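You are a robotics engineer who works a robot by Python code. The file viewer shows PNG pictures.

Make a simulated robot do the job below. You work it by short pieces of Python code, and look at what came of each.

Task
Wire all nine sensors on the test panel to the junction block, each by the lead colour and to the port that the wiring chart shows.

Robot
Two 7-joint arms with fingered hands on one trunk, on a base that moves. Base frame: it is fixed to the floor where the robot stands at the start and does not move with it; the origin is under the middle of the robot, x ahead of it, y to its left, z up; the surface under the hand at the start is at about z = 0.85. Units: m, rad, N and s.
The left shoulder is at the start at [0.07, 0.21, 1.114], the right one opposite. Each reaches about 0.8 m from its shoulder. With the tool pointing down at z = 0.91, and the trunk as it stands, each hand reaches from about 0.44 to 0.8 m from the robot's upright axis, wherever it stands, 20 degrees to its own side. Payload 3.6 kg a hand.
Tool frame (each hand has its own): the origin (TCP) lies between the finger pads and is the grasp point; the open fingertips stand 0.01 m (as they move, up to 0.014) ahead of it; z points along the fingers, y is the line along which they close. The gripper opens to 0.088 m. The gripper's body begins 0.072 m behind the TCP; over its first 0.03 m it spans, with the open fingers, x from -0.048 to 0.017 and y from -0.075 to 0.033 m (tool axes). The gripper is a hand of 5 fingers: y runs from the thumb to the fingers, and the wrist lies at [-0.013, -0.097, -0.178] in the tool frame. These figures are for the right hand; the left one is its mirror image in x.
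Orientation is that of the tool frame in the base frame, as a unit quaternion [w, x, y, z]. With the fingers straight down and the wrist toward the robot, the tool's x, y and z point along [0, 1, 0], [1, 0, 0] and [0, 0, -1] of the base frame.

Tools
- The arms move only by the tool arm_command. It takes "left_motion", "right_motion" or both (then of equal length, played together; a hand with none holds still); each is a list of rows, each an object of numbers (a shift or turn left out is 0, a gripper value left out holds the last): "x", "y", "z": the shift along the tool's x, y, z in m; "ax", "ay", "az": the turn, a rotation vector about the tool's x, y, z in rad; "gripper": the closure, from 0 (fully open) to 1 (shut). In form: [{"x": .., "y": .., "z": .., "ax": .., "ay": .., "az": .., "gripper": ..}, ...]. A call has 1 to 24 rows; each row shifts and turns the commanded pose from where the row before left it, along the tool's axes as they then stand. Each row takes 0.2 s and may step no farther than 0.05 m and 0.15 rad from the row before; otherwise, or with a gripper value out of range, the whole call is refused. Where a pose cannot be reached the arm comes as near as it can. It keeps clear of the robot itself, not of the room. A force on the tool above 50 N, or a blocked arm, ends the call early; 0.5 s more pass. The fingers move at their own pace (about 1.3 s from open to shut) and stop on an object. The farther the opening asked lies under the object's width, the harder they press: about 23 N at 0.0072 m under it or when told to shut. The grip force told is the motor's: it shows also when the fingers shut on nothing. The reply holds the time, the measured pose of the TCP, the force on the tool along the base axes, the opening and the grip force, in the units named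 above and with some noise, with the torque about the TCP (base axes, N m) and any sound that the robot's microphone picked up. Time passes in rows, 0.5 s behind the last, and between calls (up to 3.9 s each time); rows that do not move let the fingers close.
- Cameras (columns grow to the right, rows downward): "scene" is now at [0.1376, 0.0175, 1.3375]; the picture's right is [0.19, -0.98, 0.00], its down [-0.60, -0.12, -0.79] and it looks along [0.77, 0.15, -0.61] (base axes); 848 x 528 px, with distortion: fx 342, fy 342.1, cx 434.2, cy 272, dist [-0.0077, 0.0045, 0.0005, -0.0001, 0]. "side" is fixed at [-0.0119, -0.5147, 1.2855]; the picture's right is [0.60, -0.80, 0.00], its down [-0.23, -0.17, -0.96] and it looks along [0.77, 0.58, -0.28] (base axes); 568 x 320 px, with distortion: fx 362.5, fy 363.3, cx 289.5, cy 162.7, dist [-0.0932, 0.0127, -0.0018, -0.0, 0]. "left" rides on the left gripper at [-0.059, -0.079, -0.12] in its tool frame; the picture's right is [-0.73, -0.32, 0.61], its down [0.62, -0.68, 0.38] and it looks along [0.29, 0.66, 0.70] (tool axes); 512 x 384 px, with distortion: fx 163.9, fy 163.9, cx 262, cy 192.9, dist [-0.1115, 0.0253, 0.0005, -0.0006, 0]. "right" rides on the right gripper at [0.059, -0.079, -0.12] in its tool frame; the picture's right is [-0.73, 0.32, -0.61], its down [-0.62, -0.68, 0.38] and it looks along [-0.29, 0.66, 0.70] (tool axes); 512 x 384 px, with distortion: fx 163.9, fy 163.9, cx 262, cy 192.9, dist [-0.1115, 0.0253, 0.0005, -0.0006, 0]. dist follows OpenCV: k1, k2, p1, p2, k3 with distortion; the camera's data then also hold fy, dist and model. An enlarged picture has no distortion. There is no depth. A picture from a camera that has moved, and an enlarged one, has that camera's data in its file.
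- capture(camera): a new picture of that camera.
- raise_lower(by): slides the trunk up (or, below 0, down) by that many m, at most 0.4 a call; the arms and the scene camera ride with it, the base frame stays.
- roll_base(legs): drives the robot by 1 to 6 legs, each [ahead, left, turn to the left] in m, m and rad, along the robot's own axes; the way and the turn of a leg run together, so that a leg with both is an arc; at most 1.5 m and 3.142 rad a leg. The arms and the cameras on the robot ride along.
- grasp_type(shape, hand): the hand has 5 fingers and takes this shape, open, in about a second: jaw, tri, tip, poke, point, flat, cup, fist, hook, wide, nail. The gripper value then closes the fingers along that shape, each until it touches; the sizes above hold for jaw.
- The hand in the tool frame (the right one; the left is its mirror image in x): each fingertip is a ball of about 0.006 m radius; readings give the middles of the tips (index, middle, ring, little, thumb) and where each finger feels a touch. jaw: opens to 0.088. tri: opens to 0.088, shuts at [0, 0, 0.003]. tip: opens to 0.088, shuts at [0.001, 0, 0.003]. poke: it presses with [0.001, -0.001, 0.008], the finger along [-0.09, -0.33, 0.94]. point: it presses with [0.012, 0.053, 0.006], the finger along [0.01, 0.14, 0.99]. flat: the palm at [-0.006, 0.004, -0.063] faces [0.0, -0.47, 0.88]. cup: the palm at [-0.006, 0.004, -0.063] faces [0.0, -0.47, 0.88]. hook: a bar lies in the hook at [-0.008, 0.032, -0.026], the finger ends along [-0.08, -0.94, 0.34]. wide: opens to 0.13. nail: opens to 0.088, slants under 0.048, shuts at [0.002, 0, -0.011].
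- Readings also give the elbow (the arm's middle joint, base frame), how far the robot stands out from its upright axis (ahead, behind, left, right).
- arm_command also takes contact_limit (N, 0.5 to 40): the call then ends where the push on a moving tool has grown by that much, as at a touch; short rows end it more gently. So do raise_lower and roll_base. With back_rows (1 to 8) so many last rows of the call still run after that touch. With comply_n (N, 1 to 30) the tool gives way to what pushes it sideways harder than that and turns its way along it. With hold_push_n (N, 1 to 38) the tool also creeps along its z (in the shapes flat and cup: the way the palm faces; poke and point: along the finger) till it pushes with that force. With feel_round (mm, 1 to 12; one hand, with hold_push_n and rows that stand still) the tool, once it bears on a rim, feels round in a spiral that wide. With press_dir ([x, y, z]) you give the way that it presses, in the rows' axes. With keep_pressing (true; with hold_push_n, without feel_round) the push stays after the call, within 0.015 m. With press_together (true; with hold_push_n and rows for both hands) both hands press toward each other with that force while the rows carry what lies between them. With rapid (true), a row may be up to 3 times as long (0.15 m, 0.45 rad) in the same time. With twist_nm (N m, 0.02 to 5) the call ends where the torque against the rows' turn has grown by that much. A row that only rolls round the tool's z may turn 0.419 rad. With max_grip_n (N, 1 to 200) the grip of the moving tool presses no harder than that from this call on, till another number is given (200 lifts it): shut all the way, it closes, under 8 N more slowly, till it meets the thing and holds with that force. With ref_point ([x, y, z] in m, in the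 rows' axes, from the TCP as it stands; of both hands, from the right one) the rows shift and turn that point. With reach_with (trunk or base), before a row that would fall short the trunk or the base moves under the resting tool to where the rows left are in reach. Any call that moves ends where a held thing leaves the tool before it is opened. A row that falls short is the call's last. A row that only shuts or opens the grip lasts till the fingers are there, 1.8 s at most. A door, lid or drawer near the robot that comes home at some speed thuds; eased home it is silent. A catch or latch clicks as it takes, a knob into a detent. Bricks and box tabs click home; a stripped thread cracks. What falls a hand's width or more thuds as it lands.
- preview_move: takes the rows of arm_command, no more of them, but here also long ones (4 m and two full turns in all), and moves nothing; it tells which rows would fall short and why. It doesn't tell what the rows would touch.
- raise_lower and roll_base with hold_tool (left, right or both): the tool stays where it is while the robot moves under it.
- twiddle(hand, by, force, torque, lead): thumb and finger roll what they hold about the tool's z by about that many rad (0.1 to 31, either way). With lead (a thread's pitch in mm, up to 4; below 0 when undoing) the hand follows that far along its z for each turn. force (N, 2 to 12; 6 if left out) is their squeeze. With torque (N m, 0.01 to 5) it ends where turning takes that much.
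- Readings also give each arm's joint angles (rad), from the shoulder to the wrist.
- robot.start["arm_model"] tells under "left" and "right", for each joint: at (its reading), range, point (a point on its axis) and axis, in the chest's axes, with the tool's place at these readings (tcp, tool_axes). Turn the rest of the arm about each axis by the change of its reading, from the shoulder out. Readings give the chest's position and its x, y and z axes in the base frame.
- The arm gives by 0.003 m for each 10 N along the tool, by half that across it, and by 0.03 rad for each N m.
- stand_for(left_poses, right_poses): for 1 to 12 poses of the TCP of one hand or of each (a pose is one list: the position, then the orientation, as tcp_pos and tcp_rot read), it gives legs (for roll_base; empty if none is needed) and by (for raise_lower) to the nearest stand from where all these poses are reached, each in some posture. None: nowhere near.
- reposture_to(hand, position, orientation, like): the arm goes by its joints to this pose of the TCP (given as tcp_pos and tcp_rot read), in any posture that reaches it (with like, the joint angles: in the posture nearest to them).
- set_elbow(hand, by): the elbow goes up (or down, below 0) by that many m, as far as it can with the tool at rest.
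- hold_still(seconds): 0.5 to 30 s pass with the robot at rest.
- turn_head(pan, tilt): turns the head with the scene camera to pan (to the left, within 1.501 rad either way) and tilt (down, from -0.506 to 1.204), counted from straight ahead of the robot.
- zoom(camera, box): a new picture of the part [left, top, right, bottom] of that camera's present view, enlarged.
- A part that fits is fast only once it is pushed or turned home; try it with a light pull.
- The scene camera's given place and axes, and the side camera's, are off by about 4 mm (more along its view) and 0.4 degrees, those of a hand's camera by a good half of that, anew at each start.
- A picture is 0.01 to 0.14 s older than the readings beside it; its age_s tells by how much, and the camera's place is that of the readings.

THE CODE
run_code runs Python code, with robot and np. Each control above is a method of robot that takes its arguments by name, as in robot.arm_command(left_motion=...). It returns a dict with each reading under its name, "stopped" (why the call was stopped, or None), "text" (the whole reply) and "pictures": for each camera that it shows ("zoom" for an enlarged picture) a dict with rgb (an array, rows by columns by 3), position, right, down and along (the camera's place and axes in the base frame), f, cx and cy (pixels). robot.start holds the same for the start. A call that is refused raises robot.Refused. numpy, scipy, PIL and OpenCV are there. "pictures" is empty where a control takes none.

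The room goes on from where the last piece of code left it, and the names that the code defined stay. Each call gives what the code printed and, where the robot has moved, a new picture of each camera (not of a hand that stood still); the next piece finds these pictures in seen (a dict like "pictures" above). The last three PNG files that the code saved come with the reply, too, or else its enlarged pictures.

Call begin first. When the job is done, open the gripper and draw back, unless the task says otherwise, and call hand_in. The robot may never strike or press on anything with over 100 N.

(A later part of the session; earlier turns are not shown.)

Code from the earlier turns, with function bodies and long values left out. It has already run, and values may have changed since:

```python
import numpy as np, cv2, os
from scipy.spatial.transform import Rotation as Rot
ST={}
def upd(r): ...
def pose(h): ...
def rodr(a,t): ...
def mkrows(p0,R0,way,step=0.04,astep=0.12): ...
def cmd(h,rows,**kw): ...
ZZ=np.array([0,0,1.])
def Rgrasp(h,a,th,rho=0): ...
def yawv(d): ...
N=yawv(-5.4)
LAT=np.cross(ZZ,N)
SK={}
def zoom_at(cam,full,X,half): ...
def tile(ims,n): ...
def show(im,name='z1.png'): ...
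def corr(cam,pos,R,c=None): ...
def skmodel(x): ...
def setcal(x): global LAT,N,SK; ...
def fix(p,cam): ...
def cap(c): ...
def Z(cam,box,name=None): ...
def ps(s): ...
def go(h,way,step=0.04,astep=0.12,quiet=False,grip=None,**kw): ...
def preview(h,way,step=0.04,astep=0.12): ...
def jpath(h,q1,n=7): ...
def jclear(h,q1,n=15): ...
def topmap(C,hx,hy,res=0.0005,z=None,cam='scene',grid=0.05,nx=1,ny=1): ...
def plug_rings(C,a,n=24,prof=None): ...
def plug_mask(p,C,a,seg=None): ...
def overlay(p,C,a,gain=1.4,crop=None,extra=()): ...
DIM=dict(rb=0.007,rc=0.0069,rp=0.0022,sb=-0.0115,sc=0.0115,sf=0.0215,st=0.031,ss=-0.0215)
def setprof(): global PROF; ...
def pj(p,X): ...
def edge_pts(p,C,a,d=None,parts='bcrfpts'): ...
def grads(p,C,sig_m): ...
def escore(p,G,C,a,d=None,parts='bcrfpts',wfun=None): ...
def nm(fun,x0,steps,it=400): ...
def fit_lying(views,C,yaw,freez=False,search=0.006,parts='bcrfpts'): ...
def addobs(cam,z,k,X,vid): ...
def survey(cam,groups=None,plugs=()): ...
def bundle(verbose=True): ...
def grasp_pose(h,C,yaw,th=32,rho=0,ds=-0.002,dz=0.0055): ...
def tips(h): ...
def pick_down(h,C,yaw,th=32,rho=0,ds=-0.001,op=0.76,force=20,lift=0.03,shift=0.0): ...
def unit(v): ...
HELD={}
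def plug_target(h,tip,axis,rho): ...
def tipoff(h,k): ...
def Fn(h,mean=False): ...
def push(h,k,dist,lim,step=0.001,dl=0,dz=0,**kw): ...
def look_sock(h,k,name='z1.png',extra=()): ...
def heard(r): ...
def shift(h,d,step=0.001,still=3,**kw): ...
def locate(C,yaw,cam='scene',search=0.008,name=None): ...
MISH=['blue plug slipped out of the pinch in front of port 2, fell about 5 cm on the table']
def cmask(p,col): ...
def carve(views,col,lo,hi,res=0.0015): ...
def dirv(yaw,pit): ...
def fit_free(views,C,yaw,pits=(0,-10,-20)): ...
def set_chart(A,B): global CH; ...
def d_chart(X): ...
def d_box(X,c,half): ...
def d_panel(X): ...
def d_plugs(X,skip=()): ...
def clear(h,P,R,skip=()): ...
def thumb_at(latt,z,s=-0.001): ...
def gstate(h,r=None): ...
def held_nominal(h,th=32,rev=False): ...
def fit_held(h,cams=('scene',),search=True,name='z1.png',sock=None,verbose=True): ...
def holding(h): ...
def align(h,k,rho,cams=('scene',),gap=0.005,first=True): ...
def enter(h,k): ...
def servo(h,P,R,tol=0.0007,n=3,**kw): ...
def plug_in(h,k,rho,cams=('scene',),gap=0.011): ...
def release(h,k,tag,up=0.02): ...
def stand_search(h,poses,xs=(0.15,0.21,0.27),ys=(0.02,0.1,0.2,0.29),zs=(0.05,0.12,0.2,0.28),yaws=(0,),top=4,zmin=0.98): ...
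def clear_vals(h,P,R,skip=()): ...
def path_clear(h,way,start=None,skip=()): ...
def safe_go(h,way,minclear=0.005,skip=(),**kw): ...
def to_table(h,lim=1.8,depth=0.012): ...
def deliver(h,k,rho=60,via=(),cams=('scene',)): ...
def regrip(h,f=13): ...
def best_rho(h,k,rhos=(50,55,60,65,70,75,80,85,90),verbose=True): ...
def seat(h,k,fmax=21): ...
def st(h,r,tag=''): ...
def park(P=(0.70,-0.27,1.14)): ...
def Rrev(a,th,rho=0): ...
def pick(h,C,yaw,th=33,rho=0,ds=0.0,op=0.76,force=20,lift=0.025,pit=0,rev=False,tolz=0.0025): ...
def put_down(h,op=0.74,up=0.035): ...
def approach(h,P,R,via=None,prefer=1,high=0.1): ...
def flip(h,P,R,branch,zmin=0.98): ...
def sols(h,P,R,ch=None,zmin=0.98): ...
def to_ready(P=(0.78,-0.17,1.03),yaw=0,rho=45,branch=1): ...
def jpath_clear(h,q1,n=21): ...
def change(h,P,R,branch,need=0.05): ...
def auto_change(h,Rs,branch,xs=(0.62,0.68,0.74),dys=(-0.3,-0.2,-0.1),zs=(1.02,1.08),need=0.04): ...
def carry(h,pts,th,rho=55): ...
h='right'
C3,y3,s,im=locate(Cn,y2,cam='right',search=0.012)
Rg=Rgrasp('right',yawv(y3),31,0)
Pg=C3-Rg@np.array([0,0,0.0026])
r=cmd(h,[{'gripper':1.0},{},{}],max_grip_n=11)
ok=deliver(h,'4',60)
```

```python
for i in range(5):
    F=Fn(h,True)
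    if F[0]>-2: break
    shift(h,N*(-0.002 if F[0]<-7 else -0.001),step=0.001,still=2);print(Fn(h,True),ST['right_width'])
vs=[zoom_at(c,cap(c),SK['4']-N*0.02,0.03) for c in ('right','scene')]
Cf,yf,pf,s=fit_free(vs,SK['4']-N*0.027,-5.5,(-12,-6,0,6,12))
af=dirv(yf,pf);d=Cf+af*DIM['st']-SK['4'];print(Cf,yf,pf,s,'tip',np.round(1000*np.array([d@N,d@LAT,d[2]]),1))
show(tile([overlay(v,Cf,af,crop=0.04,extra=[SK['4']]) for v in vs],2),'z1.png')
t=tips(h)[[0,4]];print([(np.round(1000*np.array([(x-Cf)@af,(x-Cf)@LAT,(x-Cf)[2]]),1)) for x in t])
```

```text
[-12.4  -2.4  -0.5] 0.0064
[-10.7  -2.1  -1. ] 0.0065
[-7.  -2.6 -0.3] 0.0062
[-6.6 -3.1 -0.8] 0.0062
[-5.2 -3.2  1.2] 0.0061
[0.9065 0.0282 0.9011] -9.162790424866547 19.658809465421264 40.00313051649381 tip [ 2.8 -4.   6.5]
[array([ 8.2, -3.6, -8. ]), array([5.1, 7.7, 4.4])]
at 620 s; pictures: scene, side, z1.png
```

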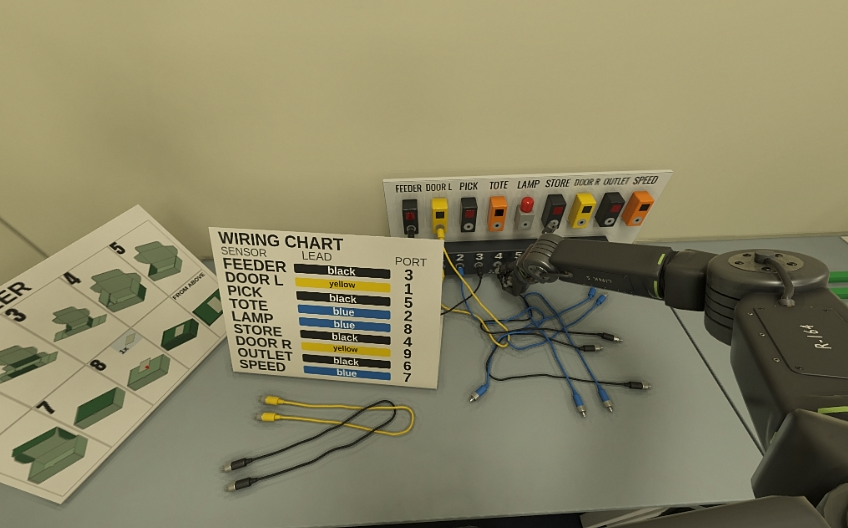

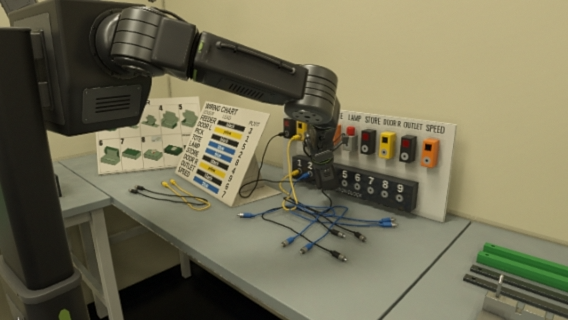

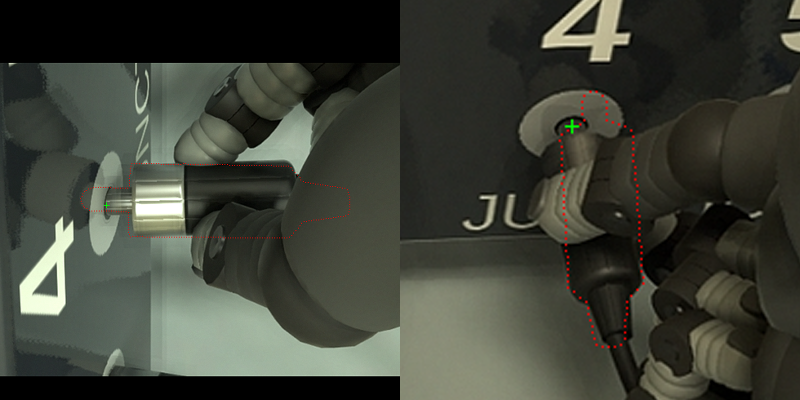

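```python
def fit_insock(vs,k,sig=0.0003):
    Gs1=[grads(v,SK[k]-N*0.025,0.0007) for v in vs];Gs2=[grads(v,SK[k]-N*0.025,sig) for v in vs]
    def mk(x):
        a=dirv(-5.5+x[1],x[2]);return SK[k]+LAT*x[3]+ZZ*x[4]+a*(x[0]-DIM['st']),a
    def f(Gs): return lambda x:-sum(escore(v,G,*mk(x)) for v,G in zip(vs,Gs))+0.5*(x[3]/0.0005)**2+0.5*(x[4]/0.0005)**2
    f1,f2=f(Gs1),f(Gs2)
    cand=sorted((f1(x),tuple(x)) for x in([d,y,p,0,0] for d in np.arange(0,0.0105,0.001) for y in range(-18,19,3) for p in range(-18,19,3)))
    best=None
    for c in cand[:5]:
        x,_=nm(f1,np.array(c[1],float),[0.001,2,2,0.0004,0.0004]);x,v=nm(f2,x,[0.0004,1,1,0.0002,0.0002],500)
        if best is None or v<best[1]:best=(x,v)
    x=best[0];C,a=mk(x);print('in socket: depth %.1f mm, yaw off %.1f, pitch %.1f, off %.1f %.1f score %.0f'%(x[0]*1000,x[1],x[2],x[3]*1000,x[4]*1000,-best[1]))
    return C,a,x
Cf,af,x=fit_insock(vs,'4')
show(tile([cv2.resize(overlay(v,Cf,af,crop=0.03,extra=[SK['4']]),(600,600)) for v in vs],2),'z1.png')
t=tips(h)[[0,4]];print([(np.round(1000*np.array([(x-Cf)@af,(x-Cf)@LAT,(x-Cf)[2]]),1)) for x in t])
```

```text
in socket: depth 4.0 mm, yaw off 3.0, pitch 13.1, off -0.2 -0.5 score 49
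[array([ 9.6, -4.2, -5.3]), array([6.2, 7.1, 7.1])]
at 620 s; pictures: z1.png
```

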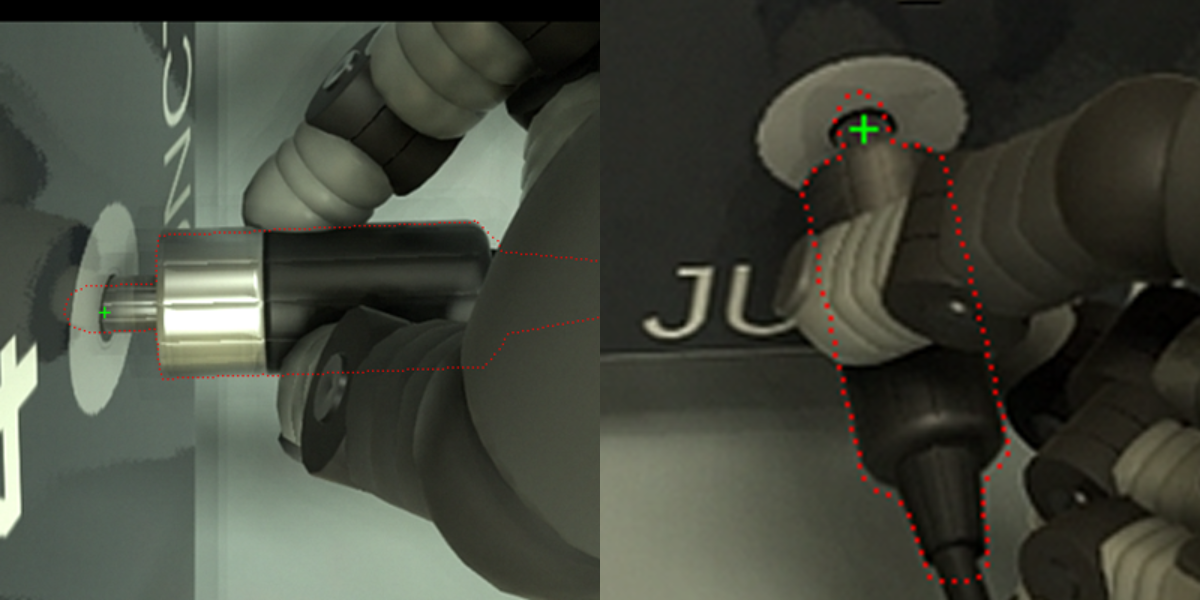

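```python
p,R=pose(h);HELD[h]=(R.T@(Cf-p),R.T@af);print(HELD[h])
P,R1=plug_target(h,SK['4']+N*0.003,N,60)
print(np.round(P-p,4),np.degrees(Rot.from_matrix(R1@R.T).as_rotvec()),clear(h,P+N*0.012,R1))
r=cmd(h,mkrows(p,R,[(P,R1)],0.002,0.04)+[{},{}],contact_limit=6,max_grip_n=15);print(r['stopped'],Fn(h,True),ST['right_width'],np.round(tipoff(h,'4')*1000,1))
vs=[zoom_at(c,cap(c),SK['4']-N*0.02,0.03) for c in ('right','scene')]
Cf,af,x=fit_insock(vs,'4')
show(tile([cv2.resize(overlay(v,Cf,af,crop=0.03,extra=[SK['4']]),(600,600)) for v in vs],2),'z1.png')
t=tips(h)[[0,4]];print([(np.round(1000*np.array([(x-Cf)@af,(x-Cf)@LAT,(x-Cf)[2]]),1)) for x in t])
```

```text
(array([-0.0085,  0.0062, -0.0033]), array([ 0.7086, -0.367 ,  0.6026]))
[-0.0006  0.001   0.0044] [ 2.6747 12.9173 -2.7614] chart 0.147(3) panel -0.004(0) plugs 0.032(10) table 0.038(9)
None [-2.8 -0.9 -0.1] 0.0062 [ 2.9 -0.3  1.8]
in socket: depth 4.4 mm, yaw off -0.9, pitch 1.1, off -0.1 -0.2 score 52
[array([ 9.1, -6. , -4.2]), array([5.3, 5.4, 9.3])]
at 622 s; pictures: scene, right, side, z1.png
```

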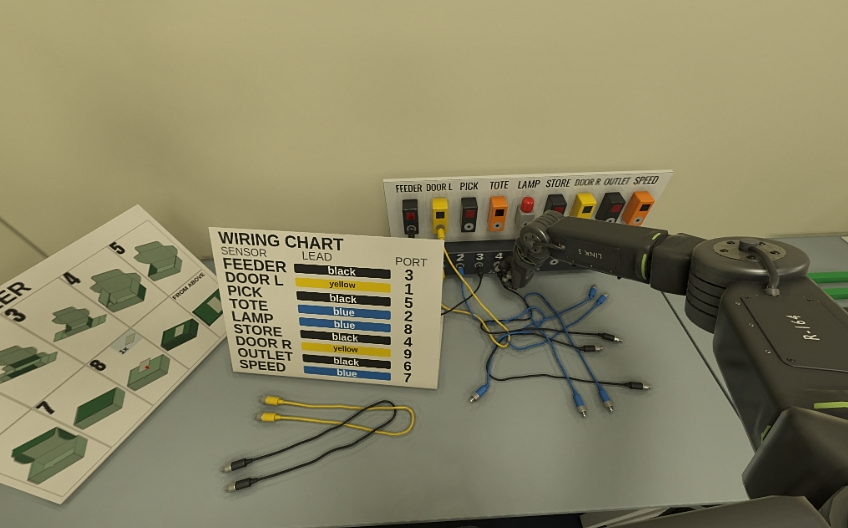

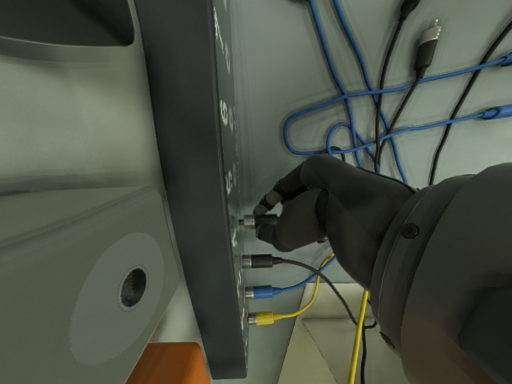

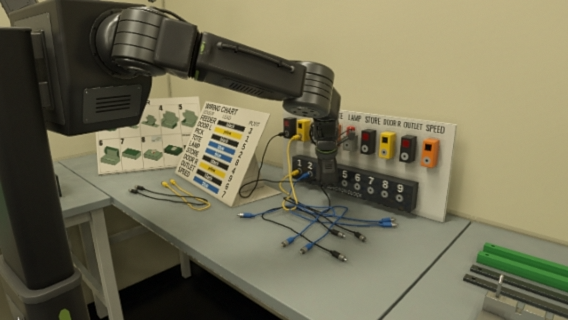

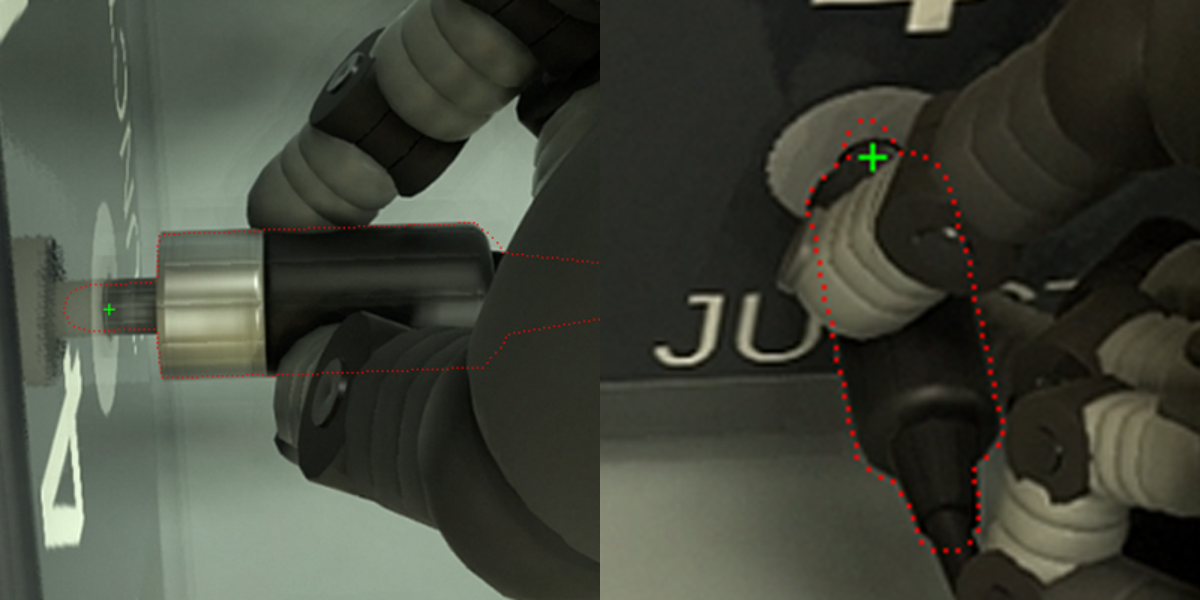

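```python
p,R=pose(h);HELD[h]=(R.T@(Cf-p),R.T@af)
pc=tips(h)[[0,4]].mean(0);pc=Cf+af*((pc-Cf)@af)
for dp in (0,-4,-7,-10):
    for dr in (-10,0,10,20):
        Q=rodr(N,np.radians(dr))@rodr(LAT,np.radians(dp));R1=Q@R;P1=pc+Q@(p-pc)
        print(dp,dr,clear(h,P1+N*0.009,R1))
```

```text
0 -10 chart 0.113(3) panel -0.006(0) plugs 0.032(10) table 0.044(9)
0 0 chart 0.146(3) panel -0.001(0) plugs 0.033(10) table 0.040(9)
0 10 chart 0.178(3) panel -0.006(0) plugs 0.034(10) table 0.035(8)
0 20 chart 0.199(5) panel -0.006(0) plugs 0.035(10) table 0.028(8)
-4 -10 chart 0.112(3) panel 0.005(0) plugs 0.033(10) table 0.042(9)
-4 0 chart 0.144(3) panel 0.008(0) plugs 0.033(10) table 0.037(9)
-4 10 chart 0.176(3) panel 0.005(0) plugs 0.034(10) table 0.033(9)
-4 20 chart 0.197(5) panel 0.005(0) plugs 0.034(10) table 0.027(8)
-7 -10 chart 0.112(3) panel 0.013(0) plugs 0.033(10) table 0.040(9)
-7 0 chart 0.144(3) panel 0.015(0) plugs 0.033(10) table 0.035(9)
-7 10 chart 0.175(3) panel 0.013(0) plugs 0.033(10) table 0.031(9)
-7 20 chart 0.195(5) panel 0.013(0) plugs 0.033(10) table 0.026(8)
-10 -10 chart 0.113(3) panel 0.019(7) plugs 0.033(10) table 0.038(9)
-10 0 chart 0.144(3) panel 0.019(7) plugs 0.033(10) table 0.033(9)
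-10 10 chart 0.174(3) panel 0.018(7) plugs 0.033(10) table 0.029(9)
-10 20 chart 0.193(5) panel 0.017(7) plugs 0.032(10) table 0.024(8)
at 622 s; pictures: none, as the robot has not moved
```

```python
Q=rodr(LAT,np.radians(-5));R1=Q@R;P1=pc+Q@(p-pc)
r=cmd(h,[{},{}],max_grip_n=8)
r=cmd(h,mkrows(p,R,[(P1,R1)],0.002,0.03)+[{},{}],contact_limit=6);print(r['stopped'],Fn(h,True),ST['right_width'])
vs=[zoom_at(c,cap(c),SK['4']-N*0.02,0.03) for c in ('right','scene')]
Cf,af,x=fit_insock(vs,'4')
p,R=pose(h);HELD[h]=(R.T@(Cf-p),R.T@af)
show(tile([cv2.resize(overlay(v,Cf,af,crop=0.03,extra=[SK['4']]),(600,600)) for v in vs],2),'z1.png')
```

```text
None [-1.3 -0.4 -0.3] 0.0076
in socket: depth 3.8 mm, yaw off -5.3, pitch -1.5, off 0.1 -0.1 score 46
at 624 s; pictures: scene, right, side, z1.png
```

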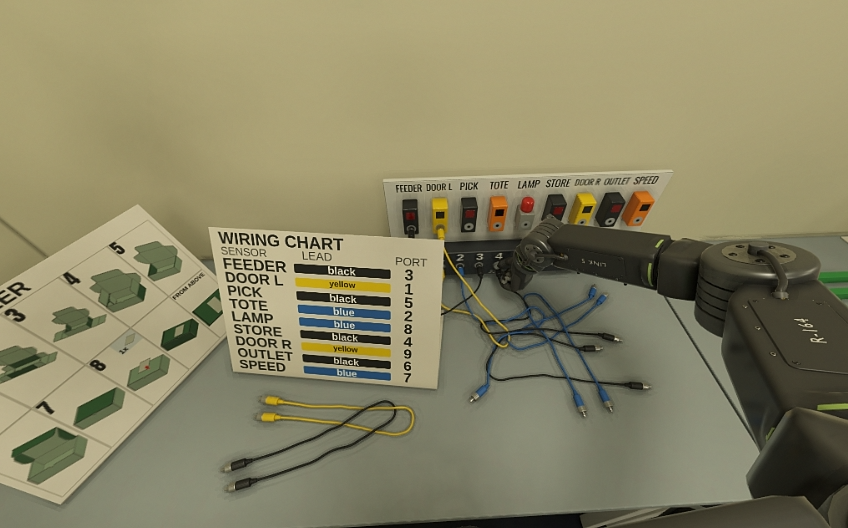

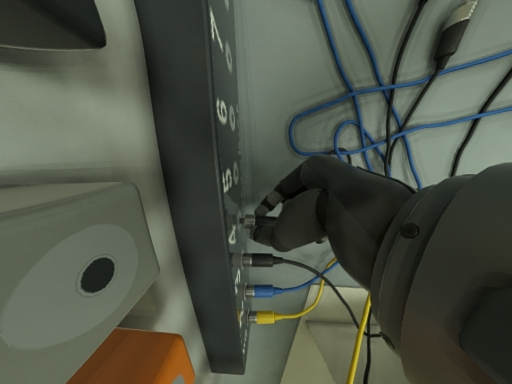

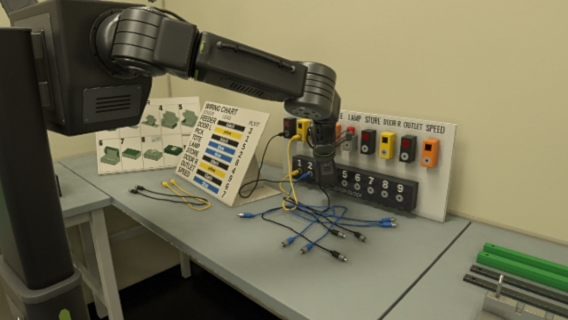

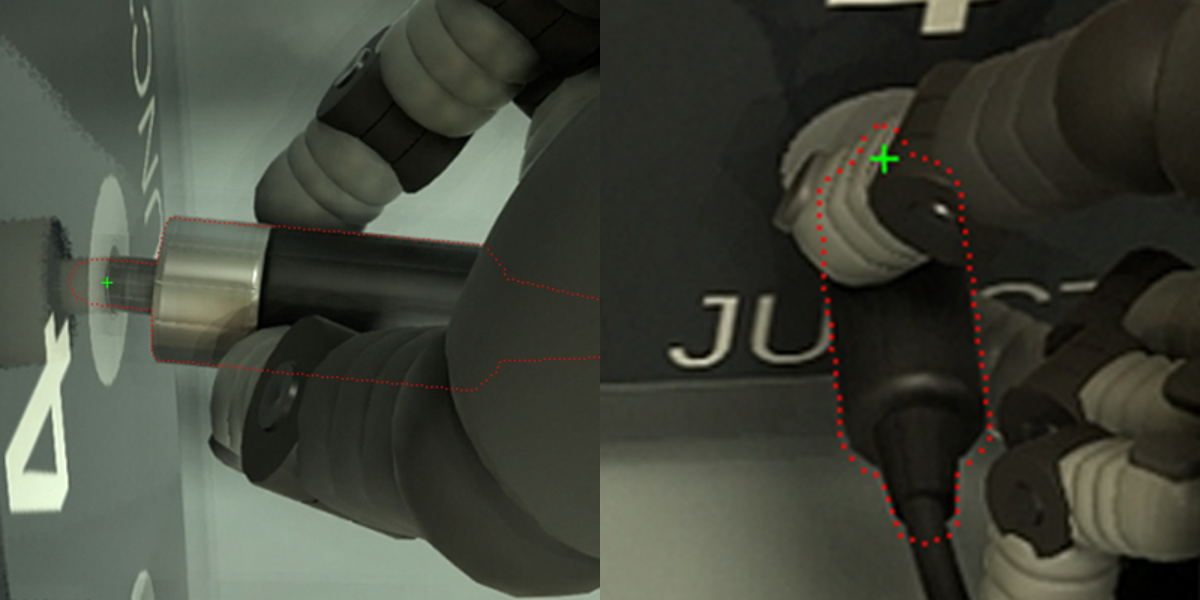

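```python
def straighten(h,k,Cf,af,extra=1.0):
    pc=tips(h)[[0,4]].mean(0);L=(SK[k]-pc)@N
    d=(LAT*(af@LAT)+ZZ*af[2])*L*extra
    r=shift(h,d,step=0.001,still=2);print('straighten',np.round(1000*np.array([d@LAT,d[2]]),1),Fn(h,True))
def see_sock(h,k,name='z1.png'):
    vs=[zoom_at(c,cap(c),SK[k]-N*0.02,0.03) for c in (h,'scene')]
    Cf,af,x=fit_insock(vs,k);p,R=pose(h);HELD[h]=(R.T@(Cf-p),R.T@af)
    t=tips(h)[[0,4]];print('  tips on plug',[(np.round(1000*np.array([(q-Cf)@af,(q-Cf)@LAT,(q-Cf)[2]]),1)) for q in t])
    if name: show(tile([cv2.resize(overlay(v,Cf,af,crop=0.03,extra=[SK[k]]),(500,500)) for v in vs],2),name)
    return Cf,af,x
straighten(h,'4',Cf,af)
r=cmd(h,[{},{},{}],max_grip_n=21.2)
Cf,af,x=see_sock(h,'4')
```

```text
straighten [-1.5 -0.4] [-1.   0.2  0.4]
in socket: depth 2.4 mm, yaw off 2.5, pitch 2.5, off 0.9 -0.4 score 49
  tips on plug [array([10.2, -5.4, -5.1]), array([ 9.9,  7.7, 10.2])]
at 627 s; pictures: scene, right, side, z1.png
```

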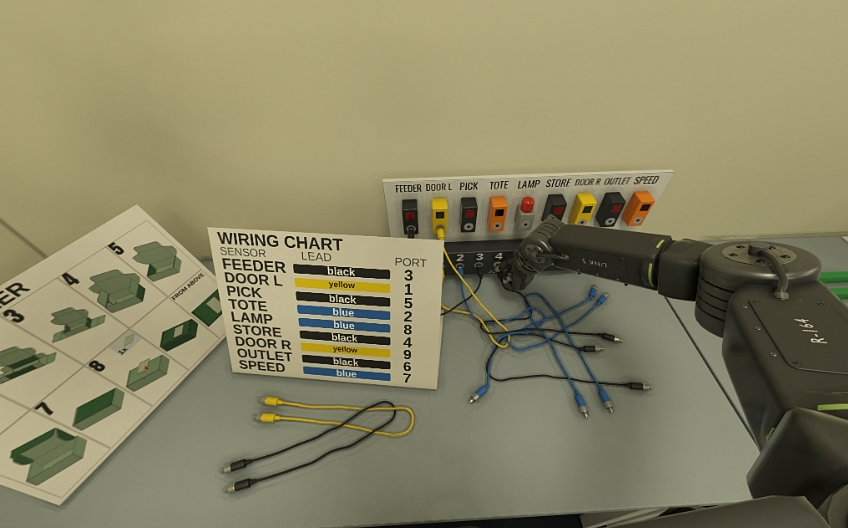

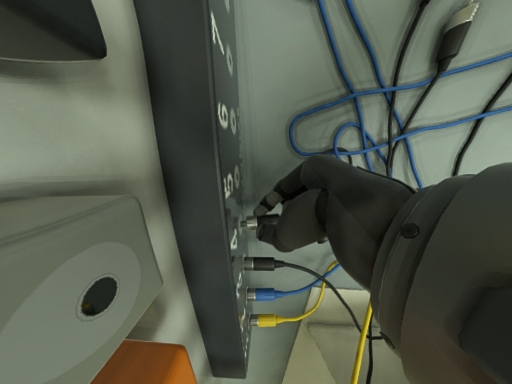

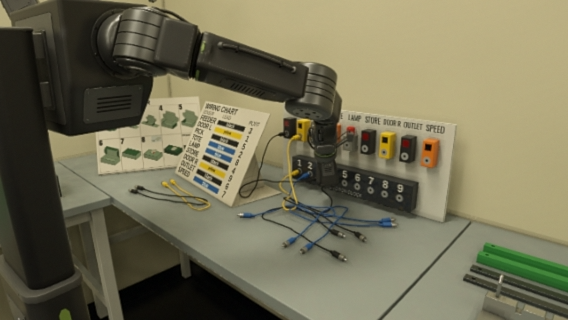

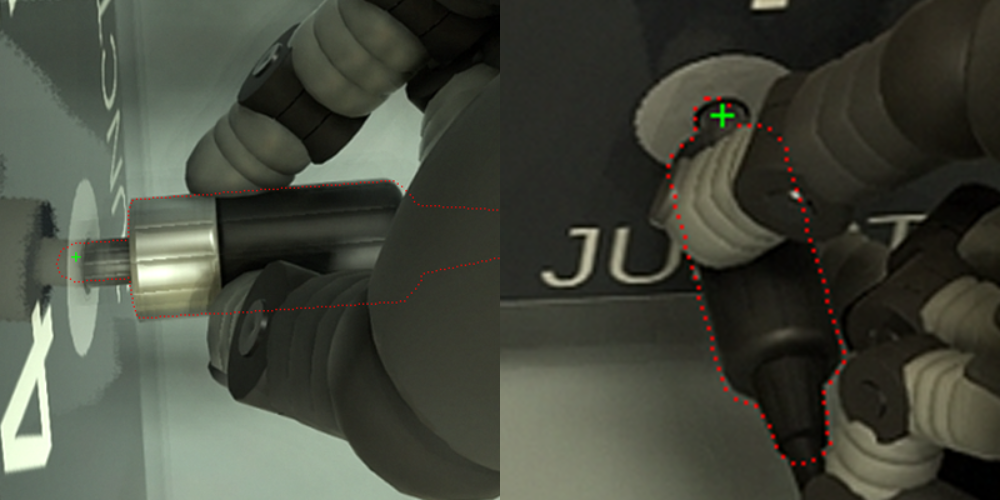

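```python
def seat_steps(h,k,n=4,step=0.0025,fmax=16,up=0.0):
    for i in range(n):
        r=shift(h,N*step+ZZ*up,step=0.0015,still=2);F=Fn(h,True)
        print('  seat',np.round(tipoff(h,k)*1000,1),F,'w',ST[h+'_width'],'g',ST[h+'_gripper_force'],heard(r),r['stopped'] or '')
        if any('snap' in s for s in heard(r)): return True
        if F[0]<-fmax or r['stopped']: break
    return False
straighten(h,'4',Cf,af,0.7)
ok=seat_steps(h,'4',3);print(ok)
Cf,af,x=see_sock(h,'4')
```

```text
straighten [0.6 0.6] [ 2.8 -3.3 -4.3]
  seat [ 4.2 -1.4 -0.3] [ 0.  -3.7 -5.2] w 0.0057 g 21.1 [] 
  seat [ 6.  -0.8 -0.6] [-3.1 -4.5 -4.1] w 0.0057 g 21.2 [] 
  seat [ 6.7 -2.1 -1.2] [-5.1 -4.9 -4.4] w 0.0056 g 21.0 [] 
False
in socket: depth 4.1 mm, yaw off 6.8, pitch 8.2, off -0.1 -0.5 score 43
  tips on plug [array([11.5, -5.6, -3.2]), array([6.8, 6.5, 9.2])]
at 630 s; pictures: scene, right, side, z1.png
```

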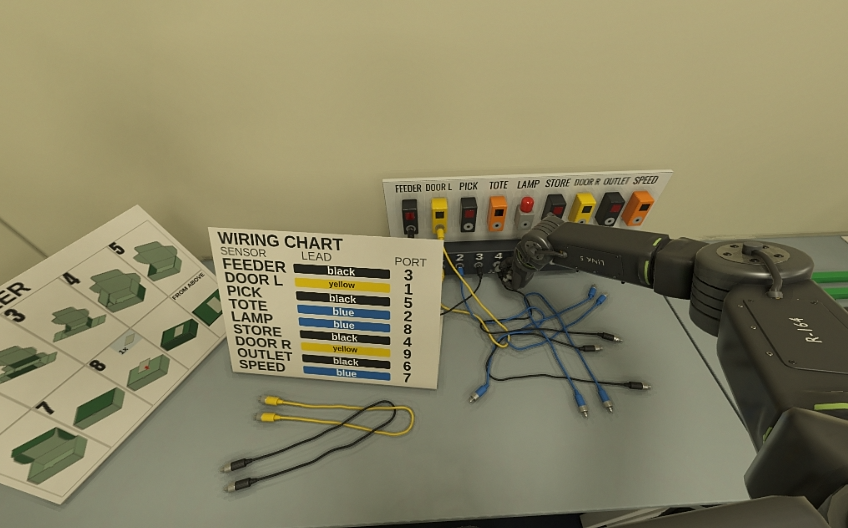

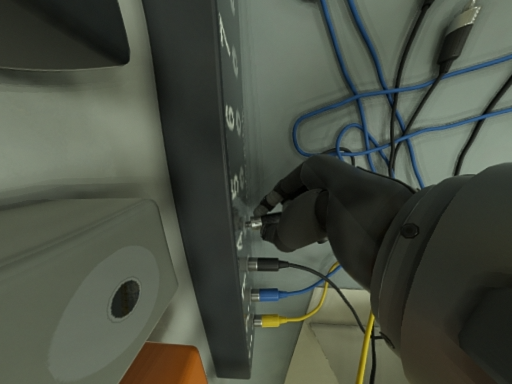

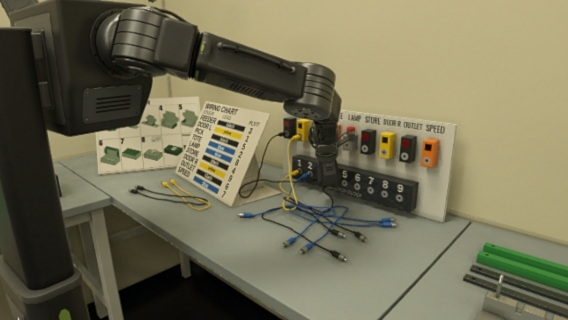

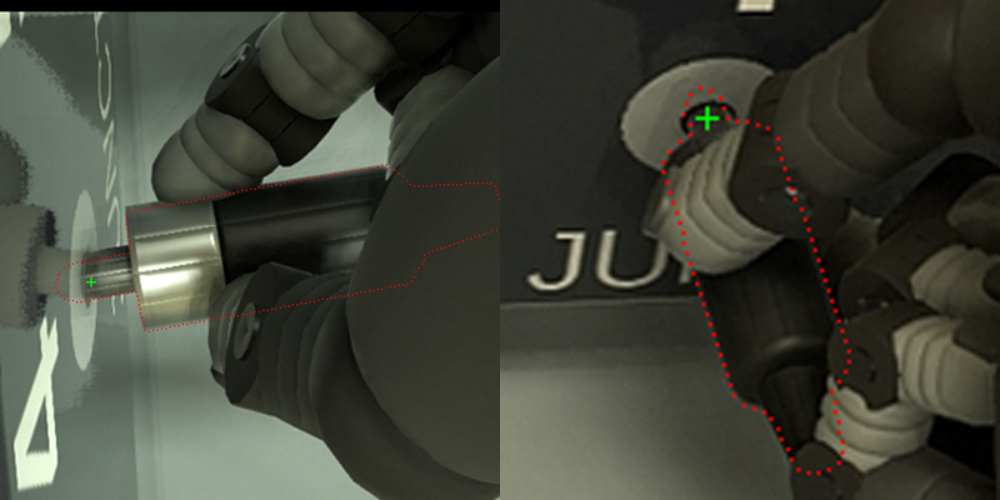

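```python
r=upd(robot.hold_still(seconds=0.5));gstate(h,r);print(r.get('right_touch'),ST['right_fingertips'],Fn(h,True),ST['right_torque'] if 'right_torque' in ST else '')
t=tips(h)[[0,4]];d=t[0]-t[1];print('index-thumb in socket frame',np.round(1000*np.array([d@N,d@LAT,d[2]]),1))
p,R=pose(h);print('N in tool',R.T@N,'HELD',HELD[h])
```

```text
w 0.0056 g 21.2 F [-5.6, -3.9, -4.7] tips [[0.0008, 0.0113, 0.0038], [-0.007, -0.0026, -0.0493], [-0.0116, -0.0022, -0.0016]] touch [[0.0003, 0.0095, 0.0039], None, [-0.0096, 0.0006, -0.0014]]
[[0.0003, 0.0095, 0.0039], None, None, None, [-0.0096, 0.0006, -0.0014]] [[0.0008, 0.0113, 0.0038], [-0.007, -0.0026, -0.0493], [-0.021, -0.0044, -0.0551], [-0.0315, -0.0052, -0.0589], [-0.0116, -0.0022, -0.0016]] [-4.8 -4.8 -4.4] 
index-thumb in socket frame [  8.  -12.1 -12.4]
N in tool [ 0.6964 -0.3037  0.6502] HELD (array([-0.0117,  0.0099, -0.0032]), array([ 0.6237, -0.4707,  0.624 ]))
at 631 s; pictures: scene, side
```

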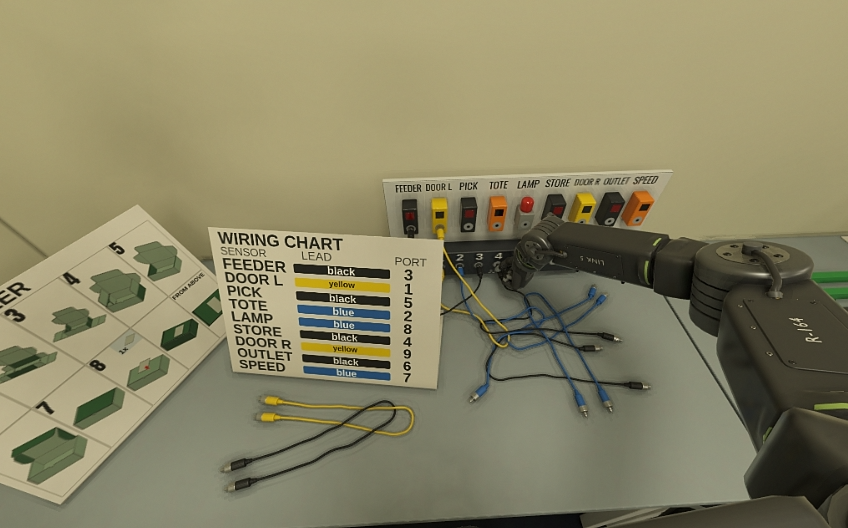

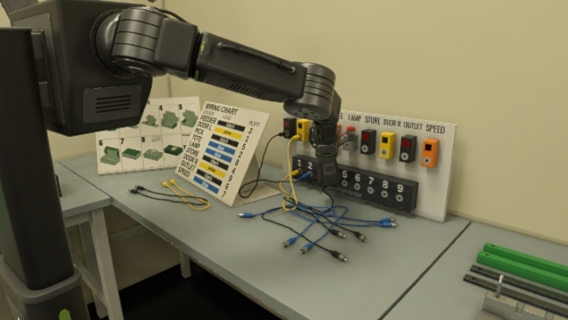

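```python
p,R=pose(h);pi_=tips(h)[0];w=unit(np.cross(R[:,1],N))
way=[]
for ang in (8,16,23):
    Q=rodr(w,np.radians(ang));way.append((pi_+Q@(p-pi_),Q@R));print(ang,(Q@R).T@N,clear(h,*way[-1]))
print(preview(h,way)[:100])
for (P1,R1),g in zip(way,(17,13,11)):
    p,R=pose(h);r=cmd(h,mkrows(p,R,[(P1,R1)],0.002,0.03)+[{},{}],max_grip_n=g,contact_limit=6);print(r['stopped'],Fn(h,True));gstate(h,r)
    if r['stopped']: break
Cf,af,x=see_sock(h,'4')
```

```text
8 [ 0.7205 -0.1682  0.6727] chart 0.154(3) panel 0.023(7) plugs 0.041(10) table 0.031(9)
16 [ 0.7306 -0.0293  0.6821] chart 0.164(3) panel 0.023(8) plugs 0.045(10) table 0.027(9)
23 [0.7278 0.0927 0.6795] chart 0.173(3) panel 0.020(8) plugs 0.049(10) table 0.023(9)
every row is in reach
right fingertips at the last pose, as now bent (base frame): [[0.922, 0.023, 0
None [-4.9 -4.3 -3.3]
w 0.0057 g 17.5 F [-5.2, -3.6, -3.6] tips [[0.0007, 0.0116, 0.0043], [-0.007, -0.0026, -0.0493], [-0.01, -0.0047, 0.0]] touch [[0.0001, 0.0103, 0.0043], None, [-0.0082, -0.0012, 0.0003]]
None [-3.6 -2.3 -3.3]
w 0.0069 g 13.3 F [-3.6, -2.5, -3.7] tips [[0.0051, 0.0109, 0.0031], [-0.007, -0.0026, -0.0493], [-0.0065, -0.0063, 0.0005]] touch [[0.004, 0.0098, 0.0051], None, [-0.0058, -0.0014, 0.0007]]
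stopped in row 4 (right hand): the force on the tool changed by as much as was asked; the commanded pose now lies on the row's line, as far along as the tool got [-3.6 -2.3 -3.3]
w 0.0040 g 10.8 F [-1.4, -5.2, 0.9] tips [[0.0021, 0.0071, 0.0029], [-0.007, -0.0026, -0.0493], [-0.0004, -0.0034, 0.0011]] touch [[-0.002, 0.0069, 0.0079], None, [-0.0034, -0.0013, 0.0061]]
in socket: depth 1.4 mm, yaw off -7.6, pitch 6.2, off 0.7 0.5 score 43
  tips on plug [array([ 19.8, -13.9,   2.2]), array([16.5, -8.6, 11. ])]
at 636 s; pictures: scene, right, side, z1.png
```

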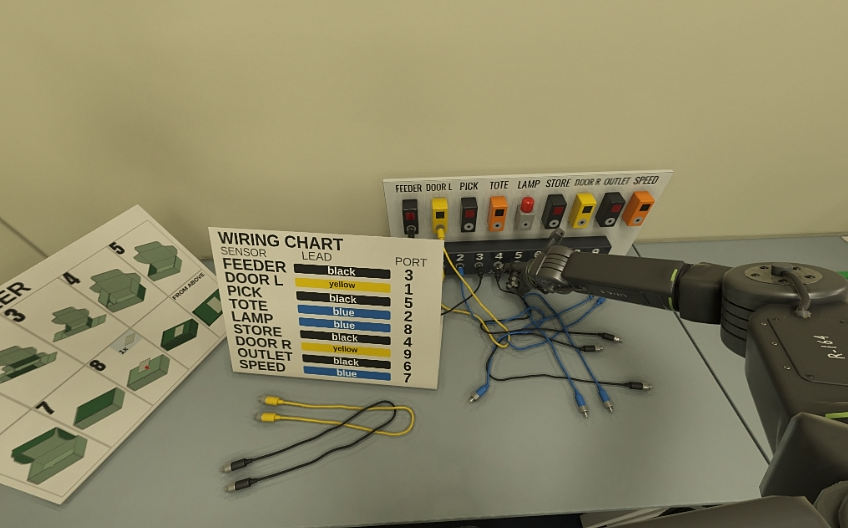

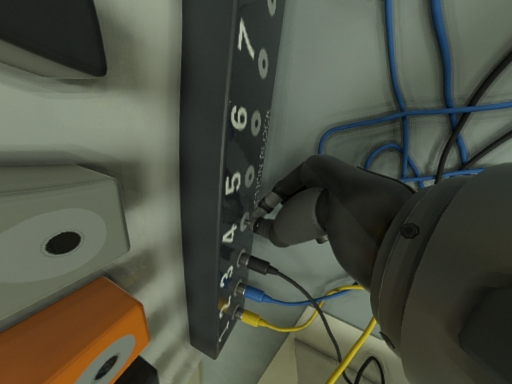

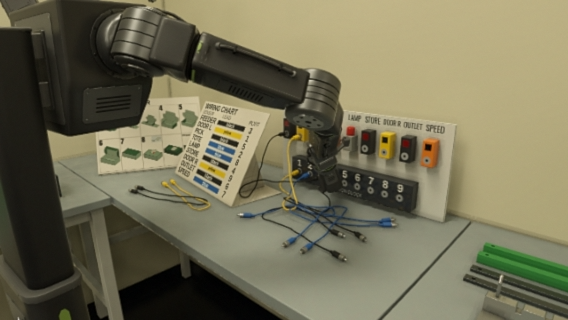

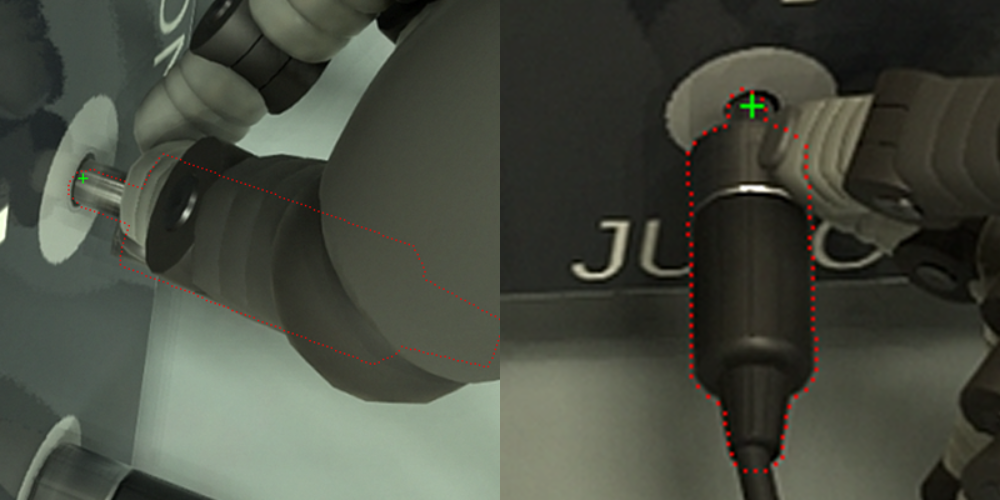

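```python
for i in range(7):
    r=shift(h,-LAT*0.0009+N*(0.0005 if i<3 else 0)+ZZ*0.0002,step=0.0003,still=2);F=Fn(h,True);print(F,r.get('right_touch'),heard(r))
    if not r.get('right_touch') or np.linalg.norm(F[1:])<0.6: break
Cf,af,x=see_sock(h,'4')
```

```text
[-0.3 -4.3  0.2] [[-0.002, 0.0064, 0.0079], None, None, None, [-0.0044, -0.0029, 0.0065]] []
[-0.3 -2.7 -0.4] [[-0.002, 0.0071, 0.0083], None, None, None, [-0.0045, -0.0032, 0.0067]] []
[-2.  -2.5 -0.4] [[-0.0019, 0.0068, 0.0082], None, None, None, [-0.0042, -0.0031, 0.0067]] []
[-1.1 -2.2 -0.8] [[-0.0021, 0.0069, 0.0076], None, None, None, [-0.0037, -0.0033, 0.0062]] []
[-0.7 -1.2 -0.4] [[-0.0007, 0.0043, 0.0068], None, None, None, [-0.0036, -0.0017, 0.0053]] []
[-0.7 -1.2 -0.4] None []
in socket: depth 4.0 mm, yaw off 6.6, pitch -14.5, off -0.1 -0.8 score 33
  tips on plug [array([14.6, -5.4, -2.5]), array([10.6,  0.2,  4.7])]
at 644 s; pictures: scene, right, side, z1.png
```

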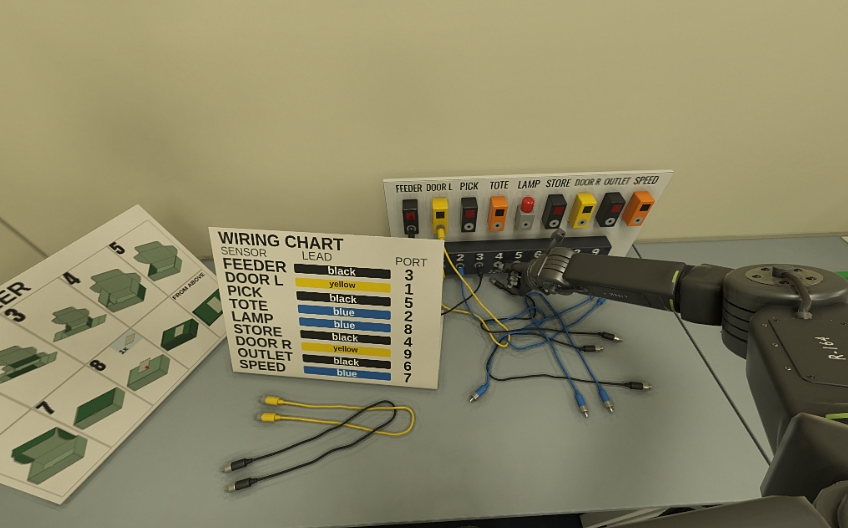

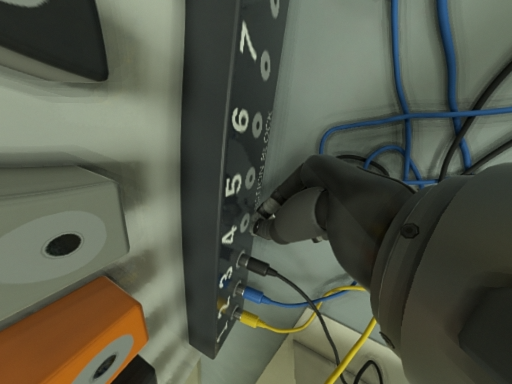

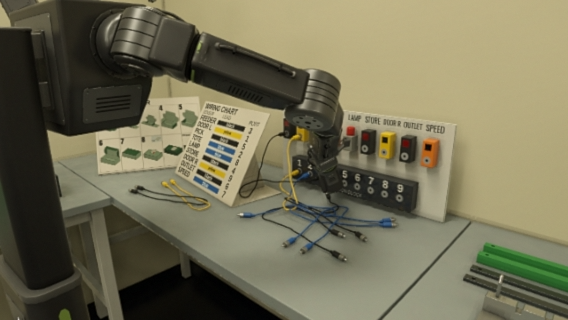

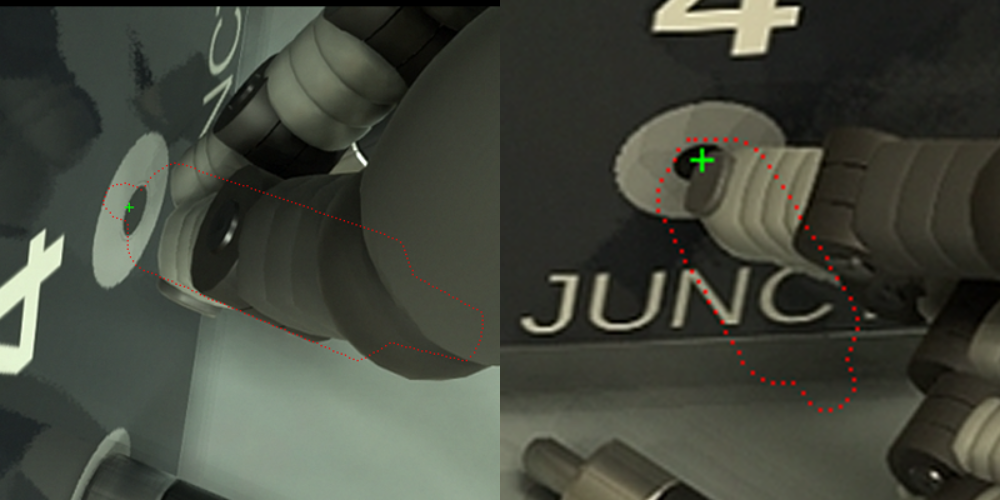

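```python
MISH.append('black plug (K1) slipped out of the pinch at port 4 and fell ~5 cm to the table')
p,R=pose(h)
r=go(h,[(p-N*0.03+ZZ*0.02,R)],quiet=True,step=0.015,grip=0.74)
r=park()
im=topmap([0.78,-0.03],0.18,0.22,res=0.0005,nx=2,ny=2);show(im,'z1.png')
```

```text
at 648 s; pictures: scene, right, side, z1.png
```

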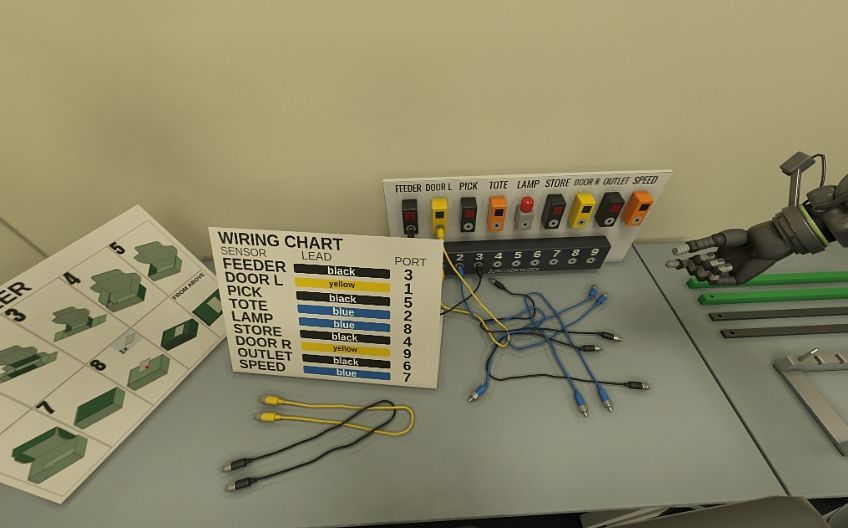

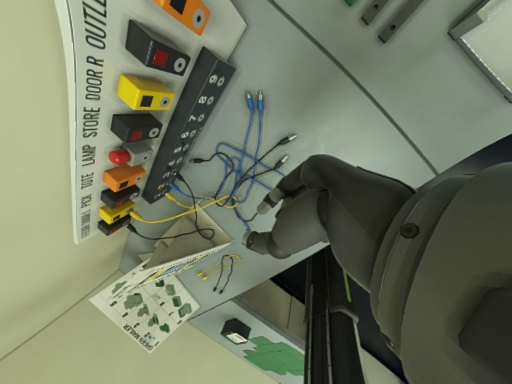

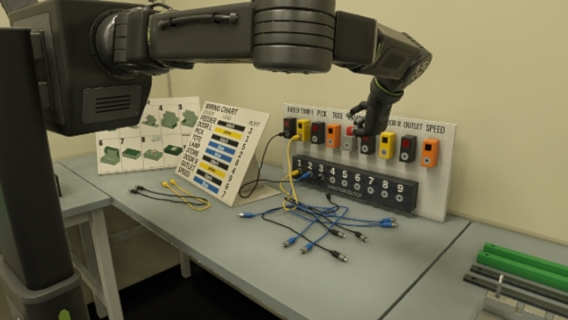

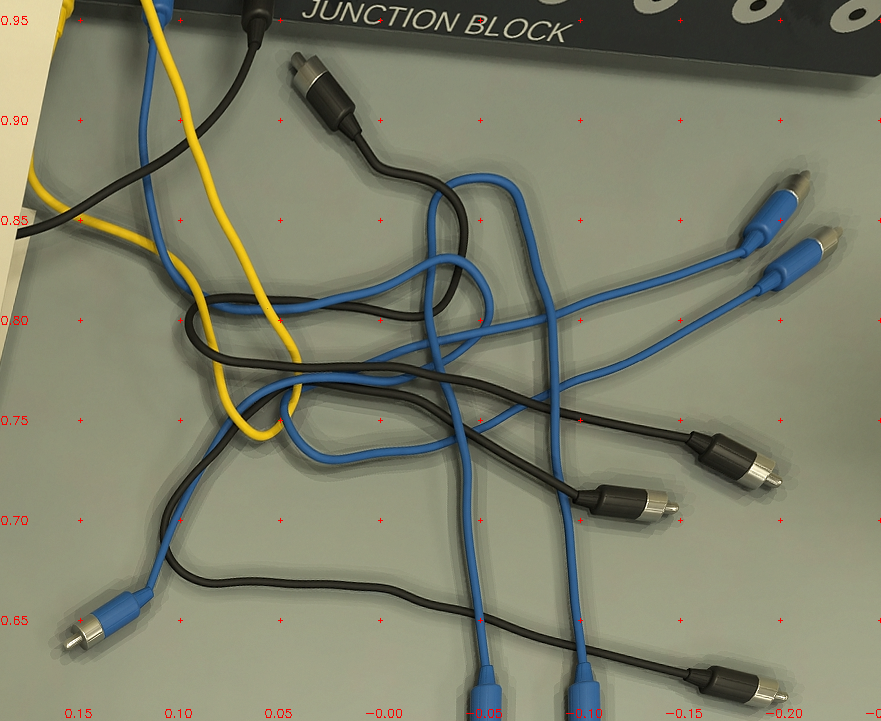

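```python
C3,y3,s,im=locate([0.908,0.026],37,name='z1.png')
for th in (28,31,34):
  for yw in (y3,y3-10):
    Rg=Rgrasp('right',yawv(yw),th,0);Pg=C3-Rg@np.array([0,0,0.0026])
    print(yw,th,clear('right',Pg,Rg),'|',clear('right',Pg+ZZ*0.03,Rg),'|',ps(sols('right',Pg,Rg)))
```

```text
plug scene [0.9069 0.025 ] yaw 37.9 score 50
37.87163222114058 28 chart 0.107(0) panel -0.000(8) plugs 0.026(7) table 0.010(10) | chart 0.096(0) panel -0.000(8) plugs 0.029(7) table 0.040(10) | [ 1.1  0.6 -1.8  1.2  0.3 -0.9  2.4] m0.56 psi100 | [ 1.4  0.5 -2.4  1.2 -2.7  0.7 -0.3] m0.19 psi130
27.87163222114058 28 chart 0.084(3) panel 0.006(8) plugs 0.020(7) table 0.010(10) | chart 0.080(3) panel 0.006(8) plugs 0.023(7) table 0.040(10) | [ 1.1  0.6 -1.8  1.2  0.4 -1.   2.6] m0.42 psi100 | [ 1.3  0.4 -2.3  1.2 -2.6  0.9 -0.3] m0.29 psi125
37.87163222114058 31 chart 0.108(0) panel 0.001(8) plugs 0.028(7) table 0.007(10) | chart 0.097(0) panel 0.001(8) plugs 0.030(7) table 0.037(10) | [ 0.9  0.6 -1.5  1.2  0.2 -0.8  2.4] m0.57 psi90 | [ 1.4  0.5 -2.4  1.2 -2.8  0.7 -0.1] m0.11 psi135
27.87163222114058 31 chart 0.088(3) panel 0.007(8) plugs 0.022(7) table 0.007(10) | chart 0.085(3) panel 0.007(8) plugs 0.024(7) table 0.037(10) | [ 1.   0.6 -1.7  1.2  0.3 -1.   2.6] m0.42 psi95 | [ 1.3  0.5 -2.3  1.2 -2.7  0.9 -0.2] m0.21 psi125
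37.87163222114058 34 chart 0.109(0) panel 0.002(8) plugs 0.030(7) table 0.005(10) | chart 0.099(0) panel 0.002(8) plugs 0.031(7) table 0.035(10) | [ 0.9  0.6 -1.4  1.3  0.1 -0.8  2.4] m0.60 psi85 | [ 1.4  0.4 -2.5  1.3 -2.8  0.7  0. ] m0.02 psi140
27.87163222114058 34 chart 0.092(3) panel 0.008(8) plugs 0.024(7) table 0.005(10) | chart 0.089(3) panel 0.008(8) plugs 0.025(7) table 0.035(10) | [ 0.5  0.4 -0.6  1.2 -0.2 -1.   2. ] m0.44 psi40 | [ 1.4  0.4 -2.4  1.2 -2.7  0.9 -0.1] m0.16 psi130
at 648 s; pictures: z1.png
```

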